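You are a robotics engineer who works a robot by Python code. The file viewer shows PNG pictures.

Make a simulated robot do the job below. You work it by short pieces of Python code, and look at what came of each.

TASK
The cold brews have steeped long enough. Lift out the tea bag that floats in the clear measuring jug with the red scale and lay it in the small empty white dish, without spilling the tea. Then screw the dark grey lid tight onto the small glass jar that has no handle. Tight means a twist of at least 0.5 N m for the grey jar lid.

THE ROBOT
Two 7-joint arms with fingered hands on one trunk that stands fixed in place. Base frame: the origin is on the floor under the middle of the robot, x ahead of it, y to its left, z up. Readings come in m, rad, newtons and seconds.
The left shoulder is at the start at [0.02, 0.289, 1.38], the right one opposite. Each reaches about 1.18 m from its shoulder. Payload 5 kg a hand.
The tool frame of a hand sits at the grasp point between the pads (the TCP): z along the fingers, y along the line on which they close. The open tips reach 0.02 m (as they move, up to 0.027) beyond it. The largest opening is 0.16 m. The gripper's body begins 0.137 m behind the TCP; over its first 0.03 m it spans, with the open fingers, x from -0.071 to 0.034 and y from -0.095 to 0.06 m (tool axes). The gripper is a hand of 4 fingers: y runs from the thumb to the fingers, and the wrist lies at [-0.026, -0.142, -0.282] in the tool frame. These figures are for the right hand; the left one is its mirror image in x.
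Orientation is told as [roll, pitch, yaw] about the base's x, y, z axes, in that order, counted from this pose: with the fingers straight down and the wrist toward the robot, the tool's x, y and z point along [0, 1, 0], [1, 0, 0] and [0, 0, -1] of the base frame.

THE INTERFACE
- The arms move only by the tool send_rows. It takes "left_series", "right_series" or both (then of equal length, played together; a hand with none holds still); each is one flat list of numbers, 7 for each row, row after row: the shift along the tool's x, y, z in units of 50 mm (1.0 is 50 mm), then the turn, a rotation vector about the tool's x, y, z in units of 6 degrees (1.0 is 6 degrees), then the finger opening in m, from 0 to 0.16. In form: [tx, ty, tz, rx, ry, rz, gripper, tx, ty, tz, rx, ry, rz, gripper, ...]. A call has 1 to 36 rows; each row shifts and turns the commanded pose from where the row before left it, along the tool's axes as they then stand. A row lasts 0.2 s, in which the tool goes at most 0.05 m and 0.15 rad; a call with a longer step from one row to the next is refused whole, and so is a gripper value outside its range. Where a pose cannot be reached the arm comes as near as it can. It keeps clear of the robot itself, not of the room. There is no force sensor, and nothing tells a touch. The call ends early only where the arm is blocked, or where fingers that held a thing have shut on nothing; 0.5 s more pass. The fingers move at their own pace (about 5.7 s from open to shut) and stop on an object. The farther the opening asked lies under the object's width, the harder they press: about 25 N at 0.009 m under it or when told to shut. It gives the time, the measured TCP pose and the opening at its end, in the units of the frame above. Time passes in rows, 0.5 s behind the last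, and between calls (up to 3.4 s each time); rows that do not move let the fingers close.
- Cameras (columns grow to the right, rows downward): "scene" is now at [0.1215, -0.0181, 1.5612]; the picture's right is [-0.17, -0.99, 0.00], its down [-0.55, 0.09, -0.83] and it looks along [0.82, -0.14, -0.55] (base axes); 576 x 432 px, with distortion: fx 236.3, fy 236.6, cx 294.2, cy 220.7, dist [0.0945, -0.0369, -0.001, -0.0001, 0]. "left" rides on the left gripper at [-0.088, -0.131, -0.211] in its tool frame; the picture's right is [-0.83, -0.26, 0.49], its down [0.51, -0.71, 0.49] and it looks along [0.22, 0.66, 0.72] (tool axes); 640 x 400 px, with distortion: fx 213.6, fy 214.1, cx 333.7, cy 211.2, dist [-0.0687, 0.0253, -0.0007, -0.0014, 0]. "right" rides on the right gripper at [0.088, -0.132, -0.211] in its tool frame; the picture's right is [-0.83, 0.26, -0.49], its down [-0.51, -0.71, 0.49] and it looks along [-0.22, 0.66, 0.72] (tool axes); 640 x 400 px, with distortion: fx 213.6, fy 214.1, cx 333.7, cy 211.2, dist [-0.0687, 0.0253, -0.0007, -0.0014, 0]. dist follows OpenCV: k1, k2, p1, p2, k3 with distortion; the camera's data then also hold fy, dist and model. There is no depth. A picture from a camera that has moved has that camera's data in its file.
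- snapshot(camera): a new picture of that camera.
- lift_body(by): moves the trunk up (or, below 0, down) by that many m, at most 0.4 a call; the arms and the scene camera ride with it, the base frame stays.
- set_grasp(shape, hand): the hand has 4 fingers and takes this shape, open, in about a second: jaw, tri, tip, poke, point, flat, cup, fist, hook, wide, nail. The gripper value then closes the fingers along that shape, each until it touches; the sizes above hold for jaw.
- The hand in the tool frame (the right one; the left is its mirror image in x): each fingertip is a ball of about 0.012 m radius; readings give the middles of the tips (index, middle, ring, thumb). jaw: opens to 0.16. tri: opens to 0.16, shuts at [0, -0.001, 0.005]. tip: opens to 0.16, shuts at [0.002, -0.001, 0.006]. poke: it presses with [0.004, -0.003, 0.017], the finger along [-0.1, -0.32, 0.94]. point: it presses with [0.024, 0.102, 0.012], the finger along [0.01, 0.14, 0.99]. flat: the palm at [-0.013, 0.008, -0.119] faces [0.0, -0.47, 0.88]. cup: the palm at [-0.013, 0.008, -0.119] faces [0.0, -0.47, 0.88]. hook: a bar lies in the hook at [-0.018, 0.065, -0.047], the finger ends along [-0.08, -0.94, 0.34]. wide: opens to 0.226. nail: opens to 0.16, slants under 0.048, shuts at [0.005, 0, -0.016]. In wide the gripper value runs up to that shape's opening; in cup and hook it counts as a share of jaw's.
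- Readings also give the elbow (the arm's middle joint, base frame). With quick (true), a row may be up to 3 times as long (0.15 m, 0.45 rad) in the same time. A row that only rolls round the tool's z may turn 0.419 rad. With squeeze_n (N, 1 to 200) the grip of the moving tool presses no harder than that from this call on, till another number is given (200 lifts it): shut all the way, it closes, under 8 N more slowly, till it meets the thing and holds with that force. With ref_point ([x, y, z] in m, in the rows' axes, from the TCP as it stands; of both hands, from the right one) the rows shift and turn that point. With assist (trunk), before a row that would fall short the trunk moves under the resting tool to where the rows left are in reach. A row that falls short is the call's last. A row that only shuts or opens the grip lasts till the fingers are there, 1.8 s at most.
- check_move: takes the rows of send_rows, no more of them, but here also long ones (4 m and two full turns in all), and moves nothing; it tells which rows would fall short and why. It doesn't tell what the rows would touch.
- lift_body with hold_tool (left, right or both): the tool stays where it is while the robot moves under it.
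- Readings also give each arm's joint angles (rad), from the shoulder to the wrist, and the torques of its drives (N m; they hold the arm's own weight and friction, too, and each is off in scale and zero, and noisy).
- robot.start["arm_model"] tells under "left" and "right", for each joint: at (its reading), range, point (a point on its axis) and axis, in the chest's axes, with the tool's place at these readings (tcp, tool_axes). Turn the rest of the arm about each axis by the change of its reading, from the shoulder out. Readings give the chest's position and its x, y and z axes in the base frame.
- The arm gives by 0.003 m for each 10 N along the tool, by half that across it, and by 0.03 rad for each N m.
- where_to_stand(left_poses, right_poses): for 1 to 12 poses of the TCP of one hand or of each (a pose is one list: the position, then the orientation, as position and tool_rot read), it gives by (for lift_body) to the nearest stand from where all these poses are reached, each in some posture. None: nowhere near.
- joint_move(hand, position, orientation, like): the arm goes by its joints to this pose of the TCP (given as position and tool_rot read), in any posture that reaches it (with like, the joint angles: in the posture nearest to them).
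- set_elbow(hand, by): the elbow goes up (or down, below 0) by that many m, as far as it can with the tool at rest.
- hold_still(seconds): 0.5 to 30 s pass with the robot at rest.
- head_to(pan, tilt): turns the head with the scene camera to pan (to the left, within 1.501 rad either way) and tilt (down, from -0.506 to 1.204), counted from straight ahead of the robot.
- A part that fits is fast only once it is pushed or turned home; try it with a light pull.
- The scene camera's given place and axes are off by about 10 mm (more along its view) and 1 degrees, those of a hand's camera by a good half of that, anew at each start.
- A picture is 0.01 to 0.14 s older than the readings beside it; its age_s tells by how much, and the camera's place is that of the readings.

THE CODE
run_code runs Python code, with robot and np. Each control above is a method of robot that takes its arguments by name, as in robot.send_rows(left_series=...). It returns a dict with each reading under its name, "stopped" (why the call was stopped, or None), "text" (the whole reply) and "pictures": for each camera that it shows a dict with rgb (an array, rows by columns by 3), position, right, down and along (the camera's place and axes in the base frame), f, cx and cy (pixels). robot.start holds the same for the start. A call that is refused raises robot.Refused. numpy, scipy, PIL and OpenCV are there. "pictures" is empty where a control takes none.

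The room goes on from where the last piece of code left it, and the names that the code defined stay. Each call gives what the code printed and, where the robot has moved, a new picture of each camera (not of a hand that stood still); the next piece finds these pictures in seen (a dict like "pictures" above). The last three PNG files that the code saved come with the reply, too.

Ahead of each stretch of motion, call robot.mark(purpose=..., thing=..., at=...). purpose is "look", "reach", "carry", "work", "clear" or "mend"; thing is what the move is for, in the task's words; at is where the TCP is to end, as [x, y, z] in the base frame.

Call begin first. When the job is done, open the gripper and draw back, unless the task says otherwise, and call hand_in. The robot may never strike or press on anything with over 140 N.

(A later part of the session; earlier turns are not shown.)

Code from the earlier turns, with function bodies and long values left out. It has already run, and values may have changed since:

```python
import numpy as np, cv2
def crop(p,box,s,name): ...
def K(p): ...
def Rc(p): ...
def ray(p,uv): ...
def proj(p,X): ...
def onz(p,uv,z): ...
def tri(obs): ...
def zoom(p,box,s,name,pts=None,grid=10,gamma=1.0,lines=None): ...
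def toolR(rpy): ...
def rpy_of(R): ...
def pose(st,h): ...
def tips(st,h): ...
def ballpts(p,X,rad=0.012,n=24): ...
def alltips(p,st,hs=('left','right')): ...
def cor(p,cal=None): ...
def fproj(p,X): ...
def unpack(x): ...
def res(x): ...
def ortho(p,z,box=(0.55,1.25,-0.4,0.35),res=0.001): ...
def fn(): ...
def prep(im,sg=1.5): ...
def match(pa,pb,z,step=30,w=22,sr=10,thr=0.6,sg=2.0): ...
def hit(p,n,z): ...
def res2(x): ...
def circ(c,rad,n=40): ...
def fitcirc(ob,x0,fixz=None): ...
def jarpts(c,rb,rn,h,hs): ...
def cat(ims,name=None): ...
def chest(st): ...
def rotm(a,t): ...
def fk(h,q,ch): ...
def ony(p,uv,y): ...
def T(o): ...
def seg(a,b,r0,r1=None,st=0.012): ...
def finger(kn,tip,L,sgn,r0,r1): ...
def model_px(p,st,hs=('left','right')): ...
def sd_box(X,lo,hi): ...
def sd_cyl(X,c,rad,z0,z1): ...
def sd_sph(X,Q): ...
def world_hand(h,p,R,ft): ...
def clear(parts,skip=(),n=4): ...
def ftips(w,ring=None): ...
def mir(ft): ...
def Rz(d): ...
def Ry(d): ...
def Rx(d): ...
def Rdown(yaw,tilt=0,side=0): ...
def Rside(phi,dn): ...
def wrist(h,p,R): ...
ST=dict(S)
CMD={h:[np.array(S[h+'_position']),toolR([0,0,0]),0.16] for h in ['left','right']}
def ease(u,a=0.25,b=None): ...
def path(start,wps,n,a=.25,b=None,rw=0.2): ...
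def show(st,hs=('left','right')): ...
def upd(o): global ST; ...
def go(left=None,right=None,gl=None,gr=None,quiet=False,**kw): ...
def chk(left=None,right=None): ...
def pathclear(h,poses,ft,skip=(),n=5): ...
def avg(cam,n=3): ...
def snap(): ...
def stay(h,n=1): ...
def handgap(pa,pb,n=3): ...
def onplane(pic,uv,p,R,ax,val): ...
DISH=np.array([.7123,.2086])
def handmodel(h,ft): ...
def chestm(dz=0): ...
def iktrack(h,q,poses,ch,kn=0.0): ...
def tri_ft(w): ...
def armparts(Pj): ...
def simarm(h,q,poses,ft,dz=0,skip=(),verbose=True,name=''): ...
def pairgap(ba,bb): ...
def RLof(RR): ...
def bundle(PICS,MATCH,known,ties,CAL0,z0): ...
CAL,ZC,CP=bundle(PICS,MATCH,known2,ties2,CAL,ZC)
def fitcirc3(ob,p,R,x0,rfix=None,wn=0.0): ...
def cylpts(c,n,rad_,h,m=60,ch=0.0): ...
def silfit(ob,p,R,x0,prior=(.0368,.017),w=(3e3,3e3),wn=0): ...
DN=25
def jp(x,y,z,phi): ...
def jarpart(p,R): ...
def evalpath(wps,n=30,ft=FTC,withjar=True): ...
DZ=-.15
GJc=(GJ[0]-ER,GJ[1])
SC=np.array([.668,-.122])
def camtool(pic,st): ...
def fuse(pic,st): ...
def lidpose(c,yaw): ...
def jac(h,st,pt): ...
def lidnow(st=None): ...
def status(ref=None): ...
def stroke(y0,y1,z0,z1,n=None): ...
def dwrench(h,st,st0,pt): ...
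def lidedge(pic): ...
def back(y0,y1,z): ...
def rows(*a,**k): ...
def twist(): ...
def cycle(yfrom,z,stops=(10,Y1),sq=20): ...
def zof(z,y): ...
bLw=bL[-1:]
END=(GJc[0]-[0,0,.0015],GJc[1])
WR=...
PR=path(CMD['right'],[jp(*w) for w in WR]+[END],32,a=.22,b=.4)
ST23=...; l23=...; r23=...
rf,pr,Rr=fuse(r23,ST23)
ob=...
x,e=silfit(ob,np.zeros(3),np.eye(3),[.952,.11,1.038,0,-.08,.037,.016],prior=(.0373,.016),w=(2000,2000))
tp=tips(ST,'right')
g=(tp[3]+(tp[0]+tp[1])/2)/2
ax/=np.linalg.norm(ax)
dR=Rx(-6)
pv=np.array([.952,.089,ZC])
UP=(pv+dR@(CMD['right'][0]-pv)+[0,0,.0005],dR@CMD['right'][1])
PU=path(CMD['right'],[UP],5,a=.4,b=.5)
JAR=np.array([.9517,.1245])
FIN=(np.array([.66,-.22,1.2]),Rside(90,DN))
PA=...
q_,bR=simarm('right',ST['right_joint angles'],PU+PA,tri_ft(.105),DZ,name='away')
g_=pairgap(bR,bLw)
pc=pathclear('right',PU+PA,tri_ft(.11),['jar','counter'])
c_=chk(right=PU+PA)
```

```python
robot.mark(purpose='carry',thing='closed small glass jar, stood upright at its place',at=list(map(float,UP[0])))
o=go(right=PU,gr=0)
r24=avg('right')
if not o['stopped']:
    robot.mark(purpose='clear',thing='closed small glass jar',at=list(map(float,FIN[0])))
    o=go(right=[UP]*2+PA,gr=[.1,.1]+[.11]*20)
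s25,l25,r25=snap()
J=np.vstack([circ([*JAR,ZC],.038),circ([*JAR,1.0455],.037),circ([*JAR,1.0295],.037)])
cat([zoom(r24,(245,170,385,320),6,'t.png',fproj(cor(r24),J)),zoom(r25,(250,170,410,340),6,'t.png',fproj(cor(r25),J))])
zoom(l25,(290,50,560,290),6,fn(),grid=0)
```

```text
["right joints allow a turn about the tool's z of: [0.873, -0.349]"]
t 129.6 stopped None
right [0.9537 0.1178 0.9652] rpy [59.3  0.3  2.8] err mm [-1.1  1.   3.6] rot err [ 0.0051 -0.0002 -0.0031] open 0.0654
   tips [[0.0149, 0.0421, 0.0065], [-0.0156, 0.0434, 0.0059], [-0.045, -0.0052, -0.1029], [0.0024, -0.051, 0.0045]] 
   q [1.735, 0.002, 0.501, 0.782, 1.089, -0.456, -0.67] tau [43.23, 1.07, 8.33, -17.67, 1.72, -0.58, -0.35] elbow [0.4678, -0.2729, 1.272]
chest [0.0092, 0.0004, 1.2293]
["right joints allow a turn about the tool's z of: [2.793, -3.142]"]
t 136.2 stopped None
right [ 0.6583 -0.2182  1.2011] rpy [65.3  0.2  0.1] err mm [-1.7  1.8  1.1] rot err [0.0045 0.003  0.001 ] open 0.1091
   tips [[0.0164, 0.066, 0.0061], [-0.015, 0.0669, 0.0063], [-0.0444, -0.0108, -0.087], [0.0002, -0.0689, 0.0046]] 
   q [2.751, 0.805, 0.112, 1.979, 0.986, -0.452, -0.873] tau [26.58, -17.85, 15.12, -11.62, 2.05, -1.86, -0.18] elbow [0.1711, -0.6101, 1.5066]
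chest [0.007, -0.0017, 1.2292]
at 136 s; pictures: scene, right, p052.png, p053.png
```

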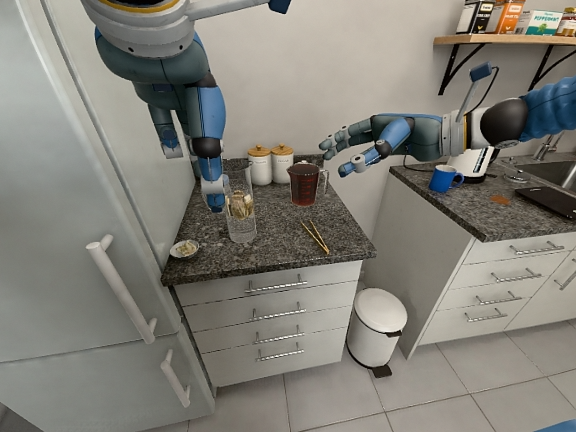

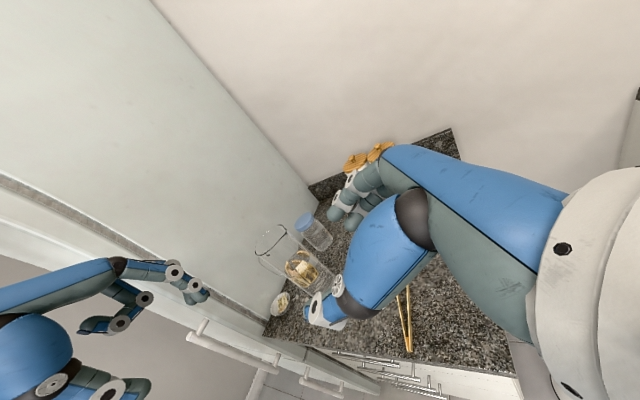

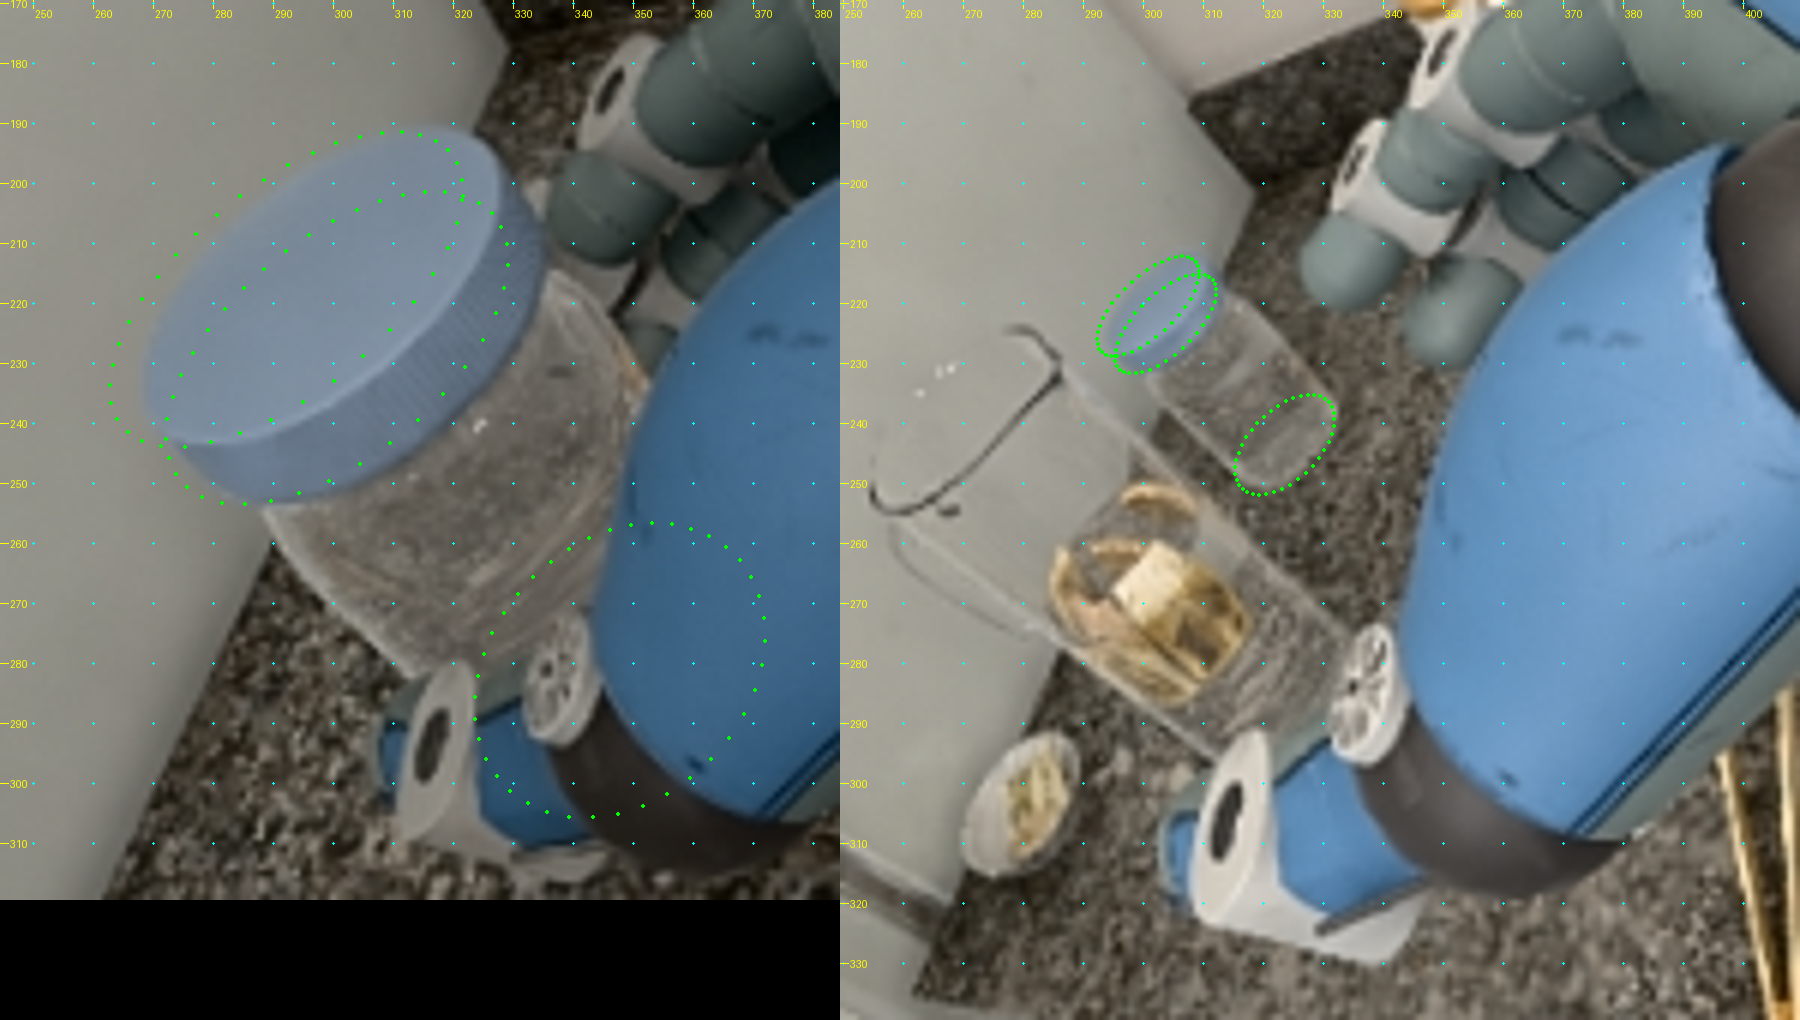

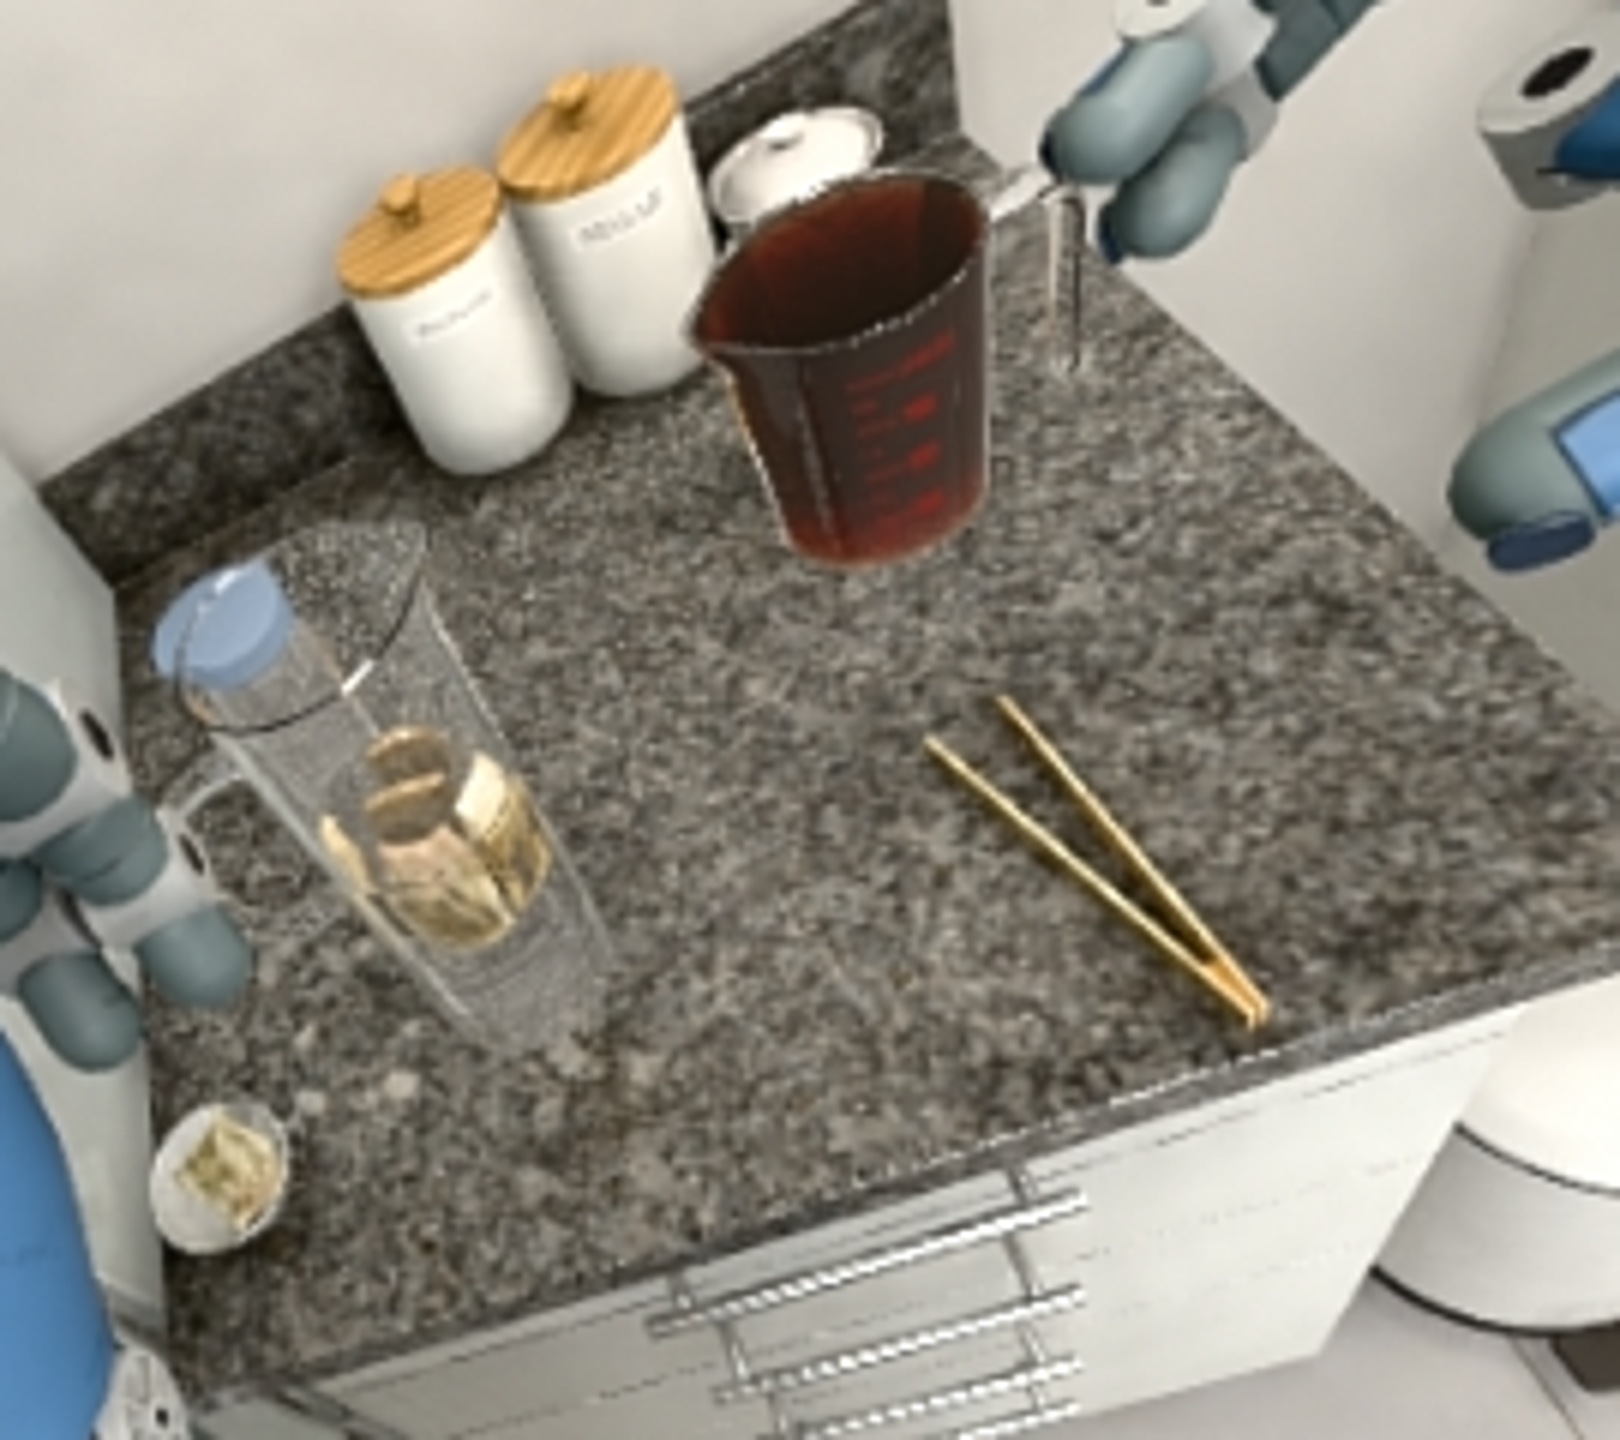

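```python
X=np.vstack([circ([.959,-.2086,1.0546],.0584,30),circ([.767,.039,1.159],.0452,24),circ([*DISH,.928],.039,20),circ([.9514,.117,1.0455],.037,16),[[.7999,-.166,.918],[.8055,-.2007,.918],[.6266,-.2156,.915],[1.1748,-.0504,1.082],[1.1738,-.1518,1.083]]])
zoom(l25,(290,50,560,290),6,fn(),fproj(cor(l25),X),grid=0)
print('jar lid now',T([(l25,(326.3,152)),(r25,(301.5,220))]))
```

```text
jar lid now (array([0.9408, 0.1086, 1.0525]), [array([-0.2, -0.4]), array([0.1, 0.4])])
at 136 s; pictures: p054.png
```

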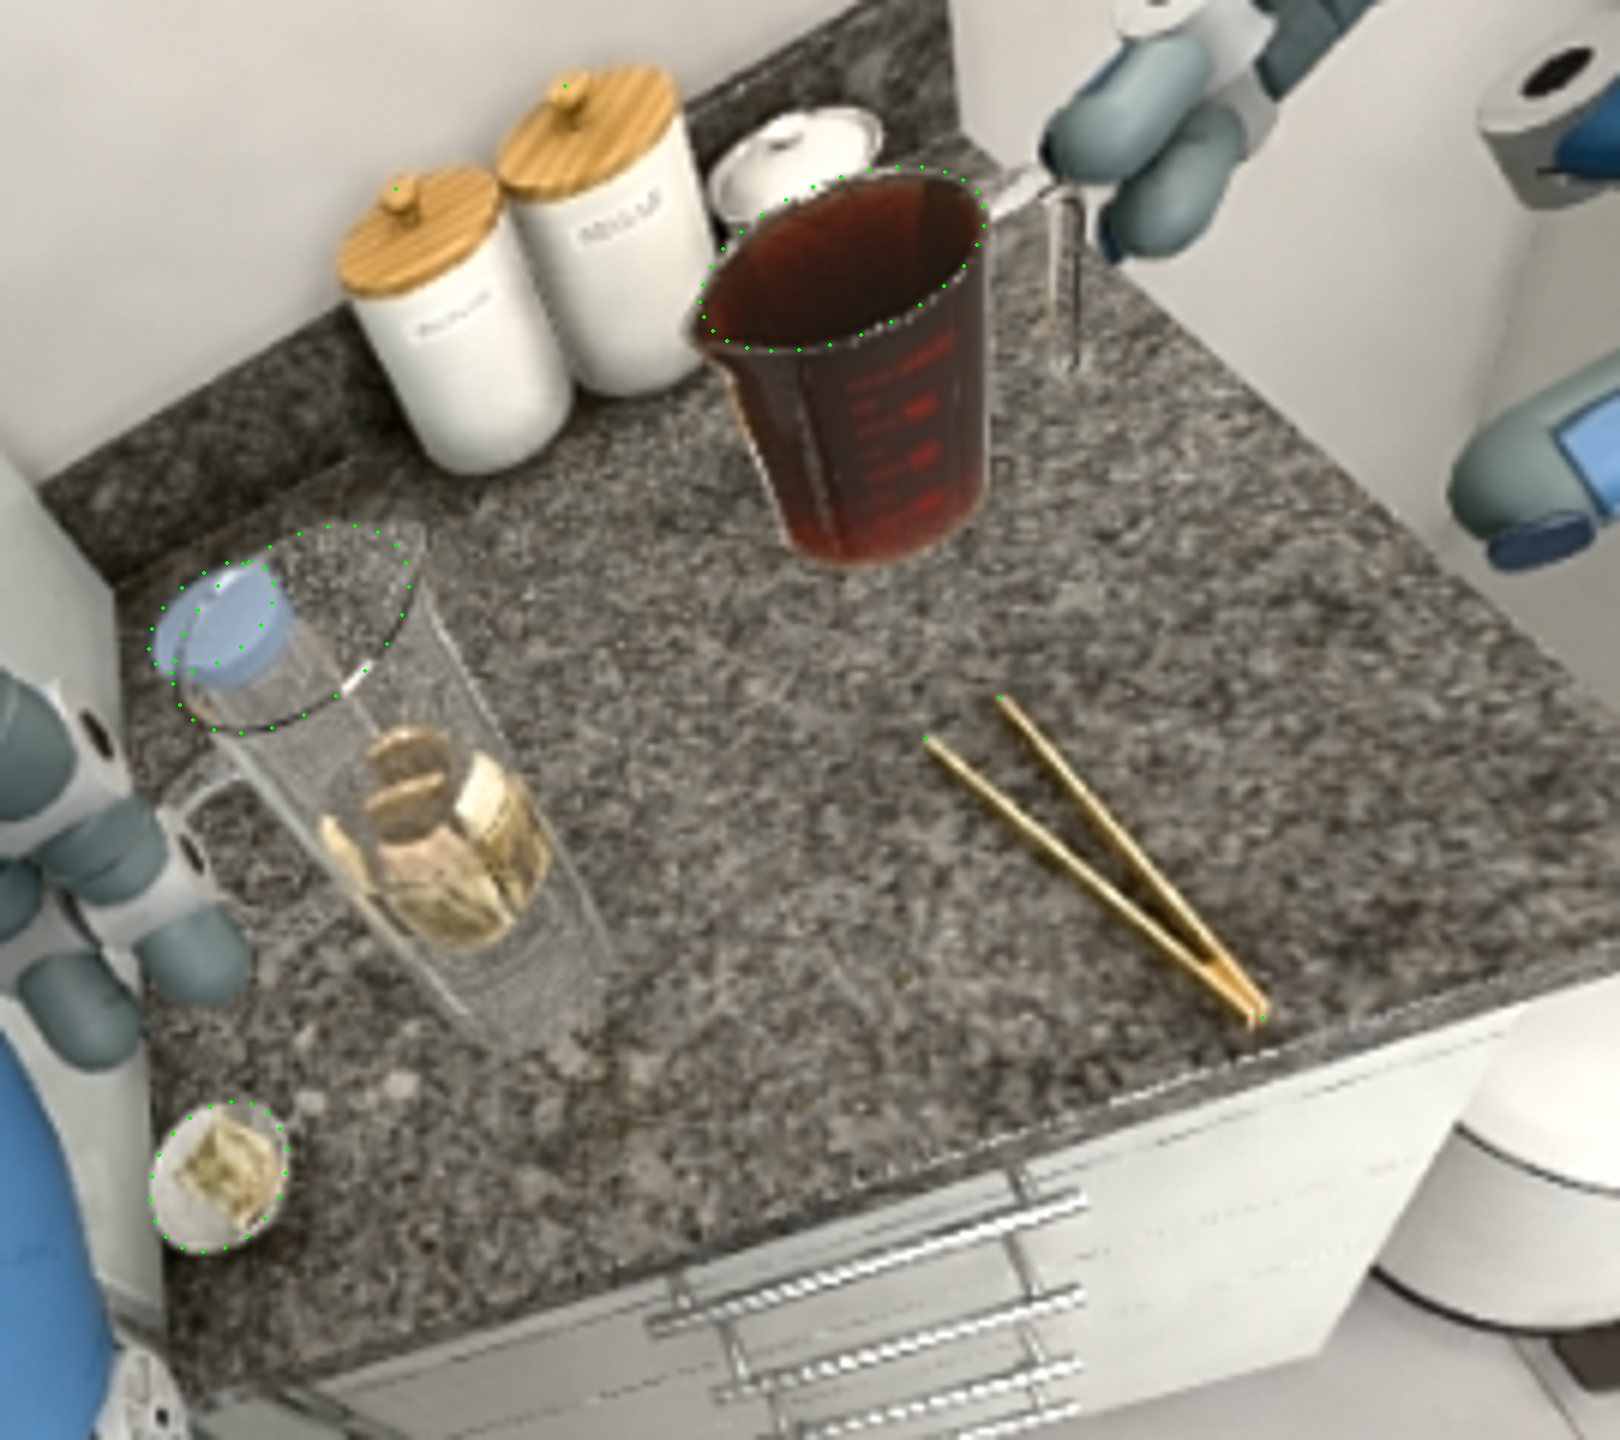

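Request:
hand_in()

```text
Handed in.
```

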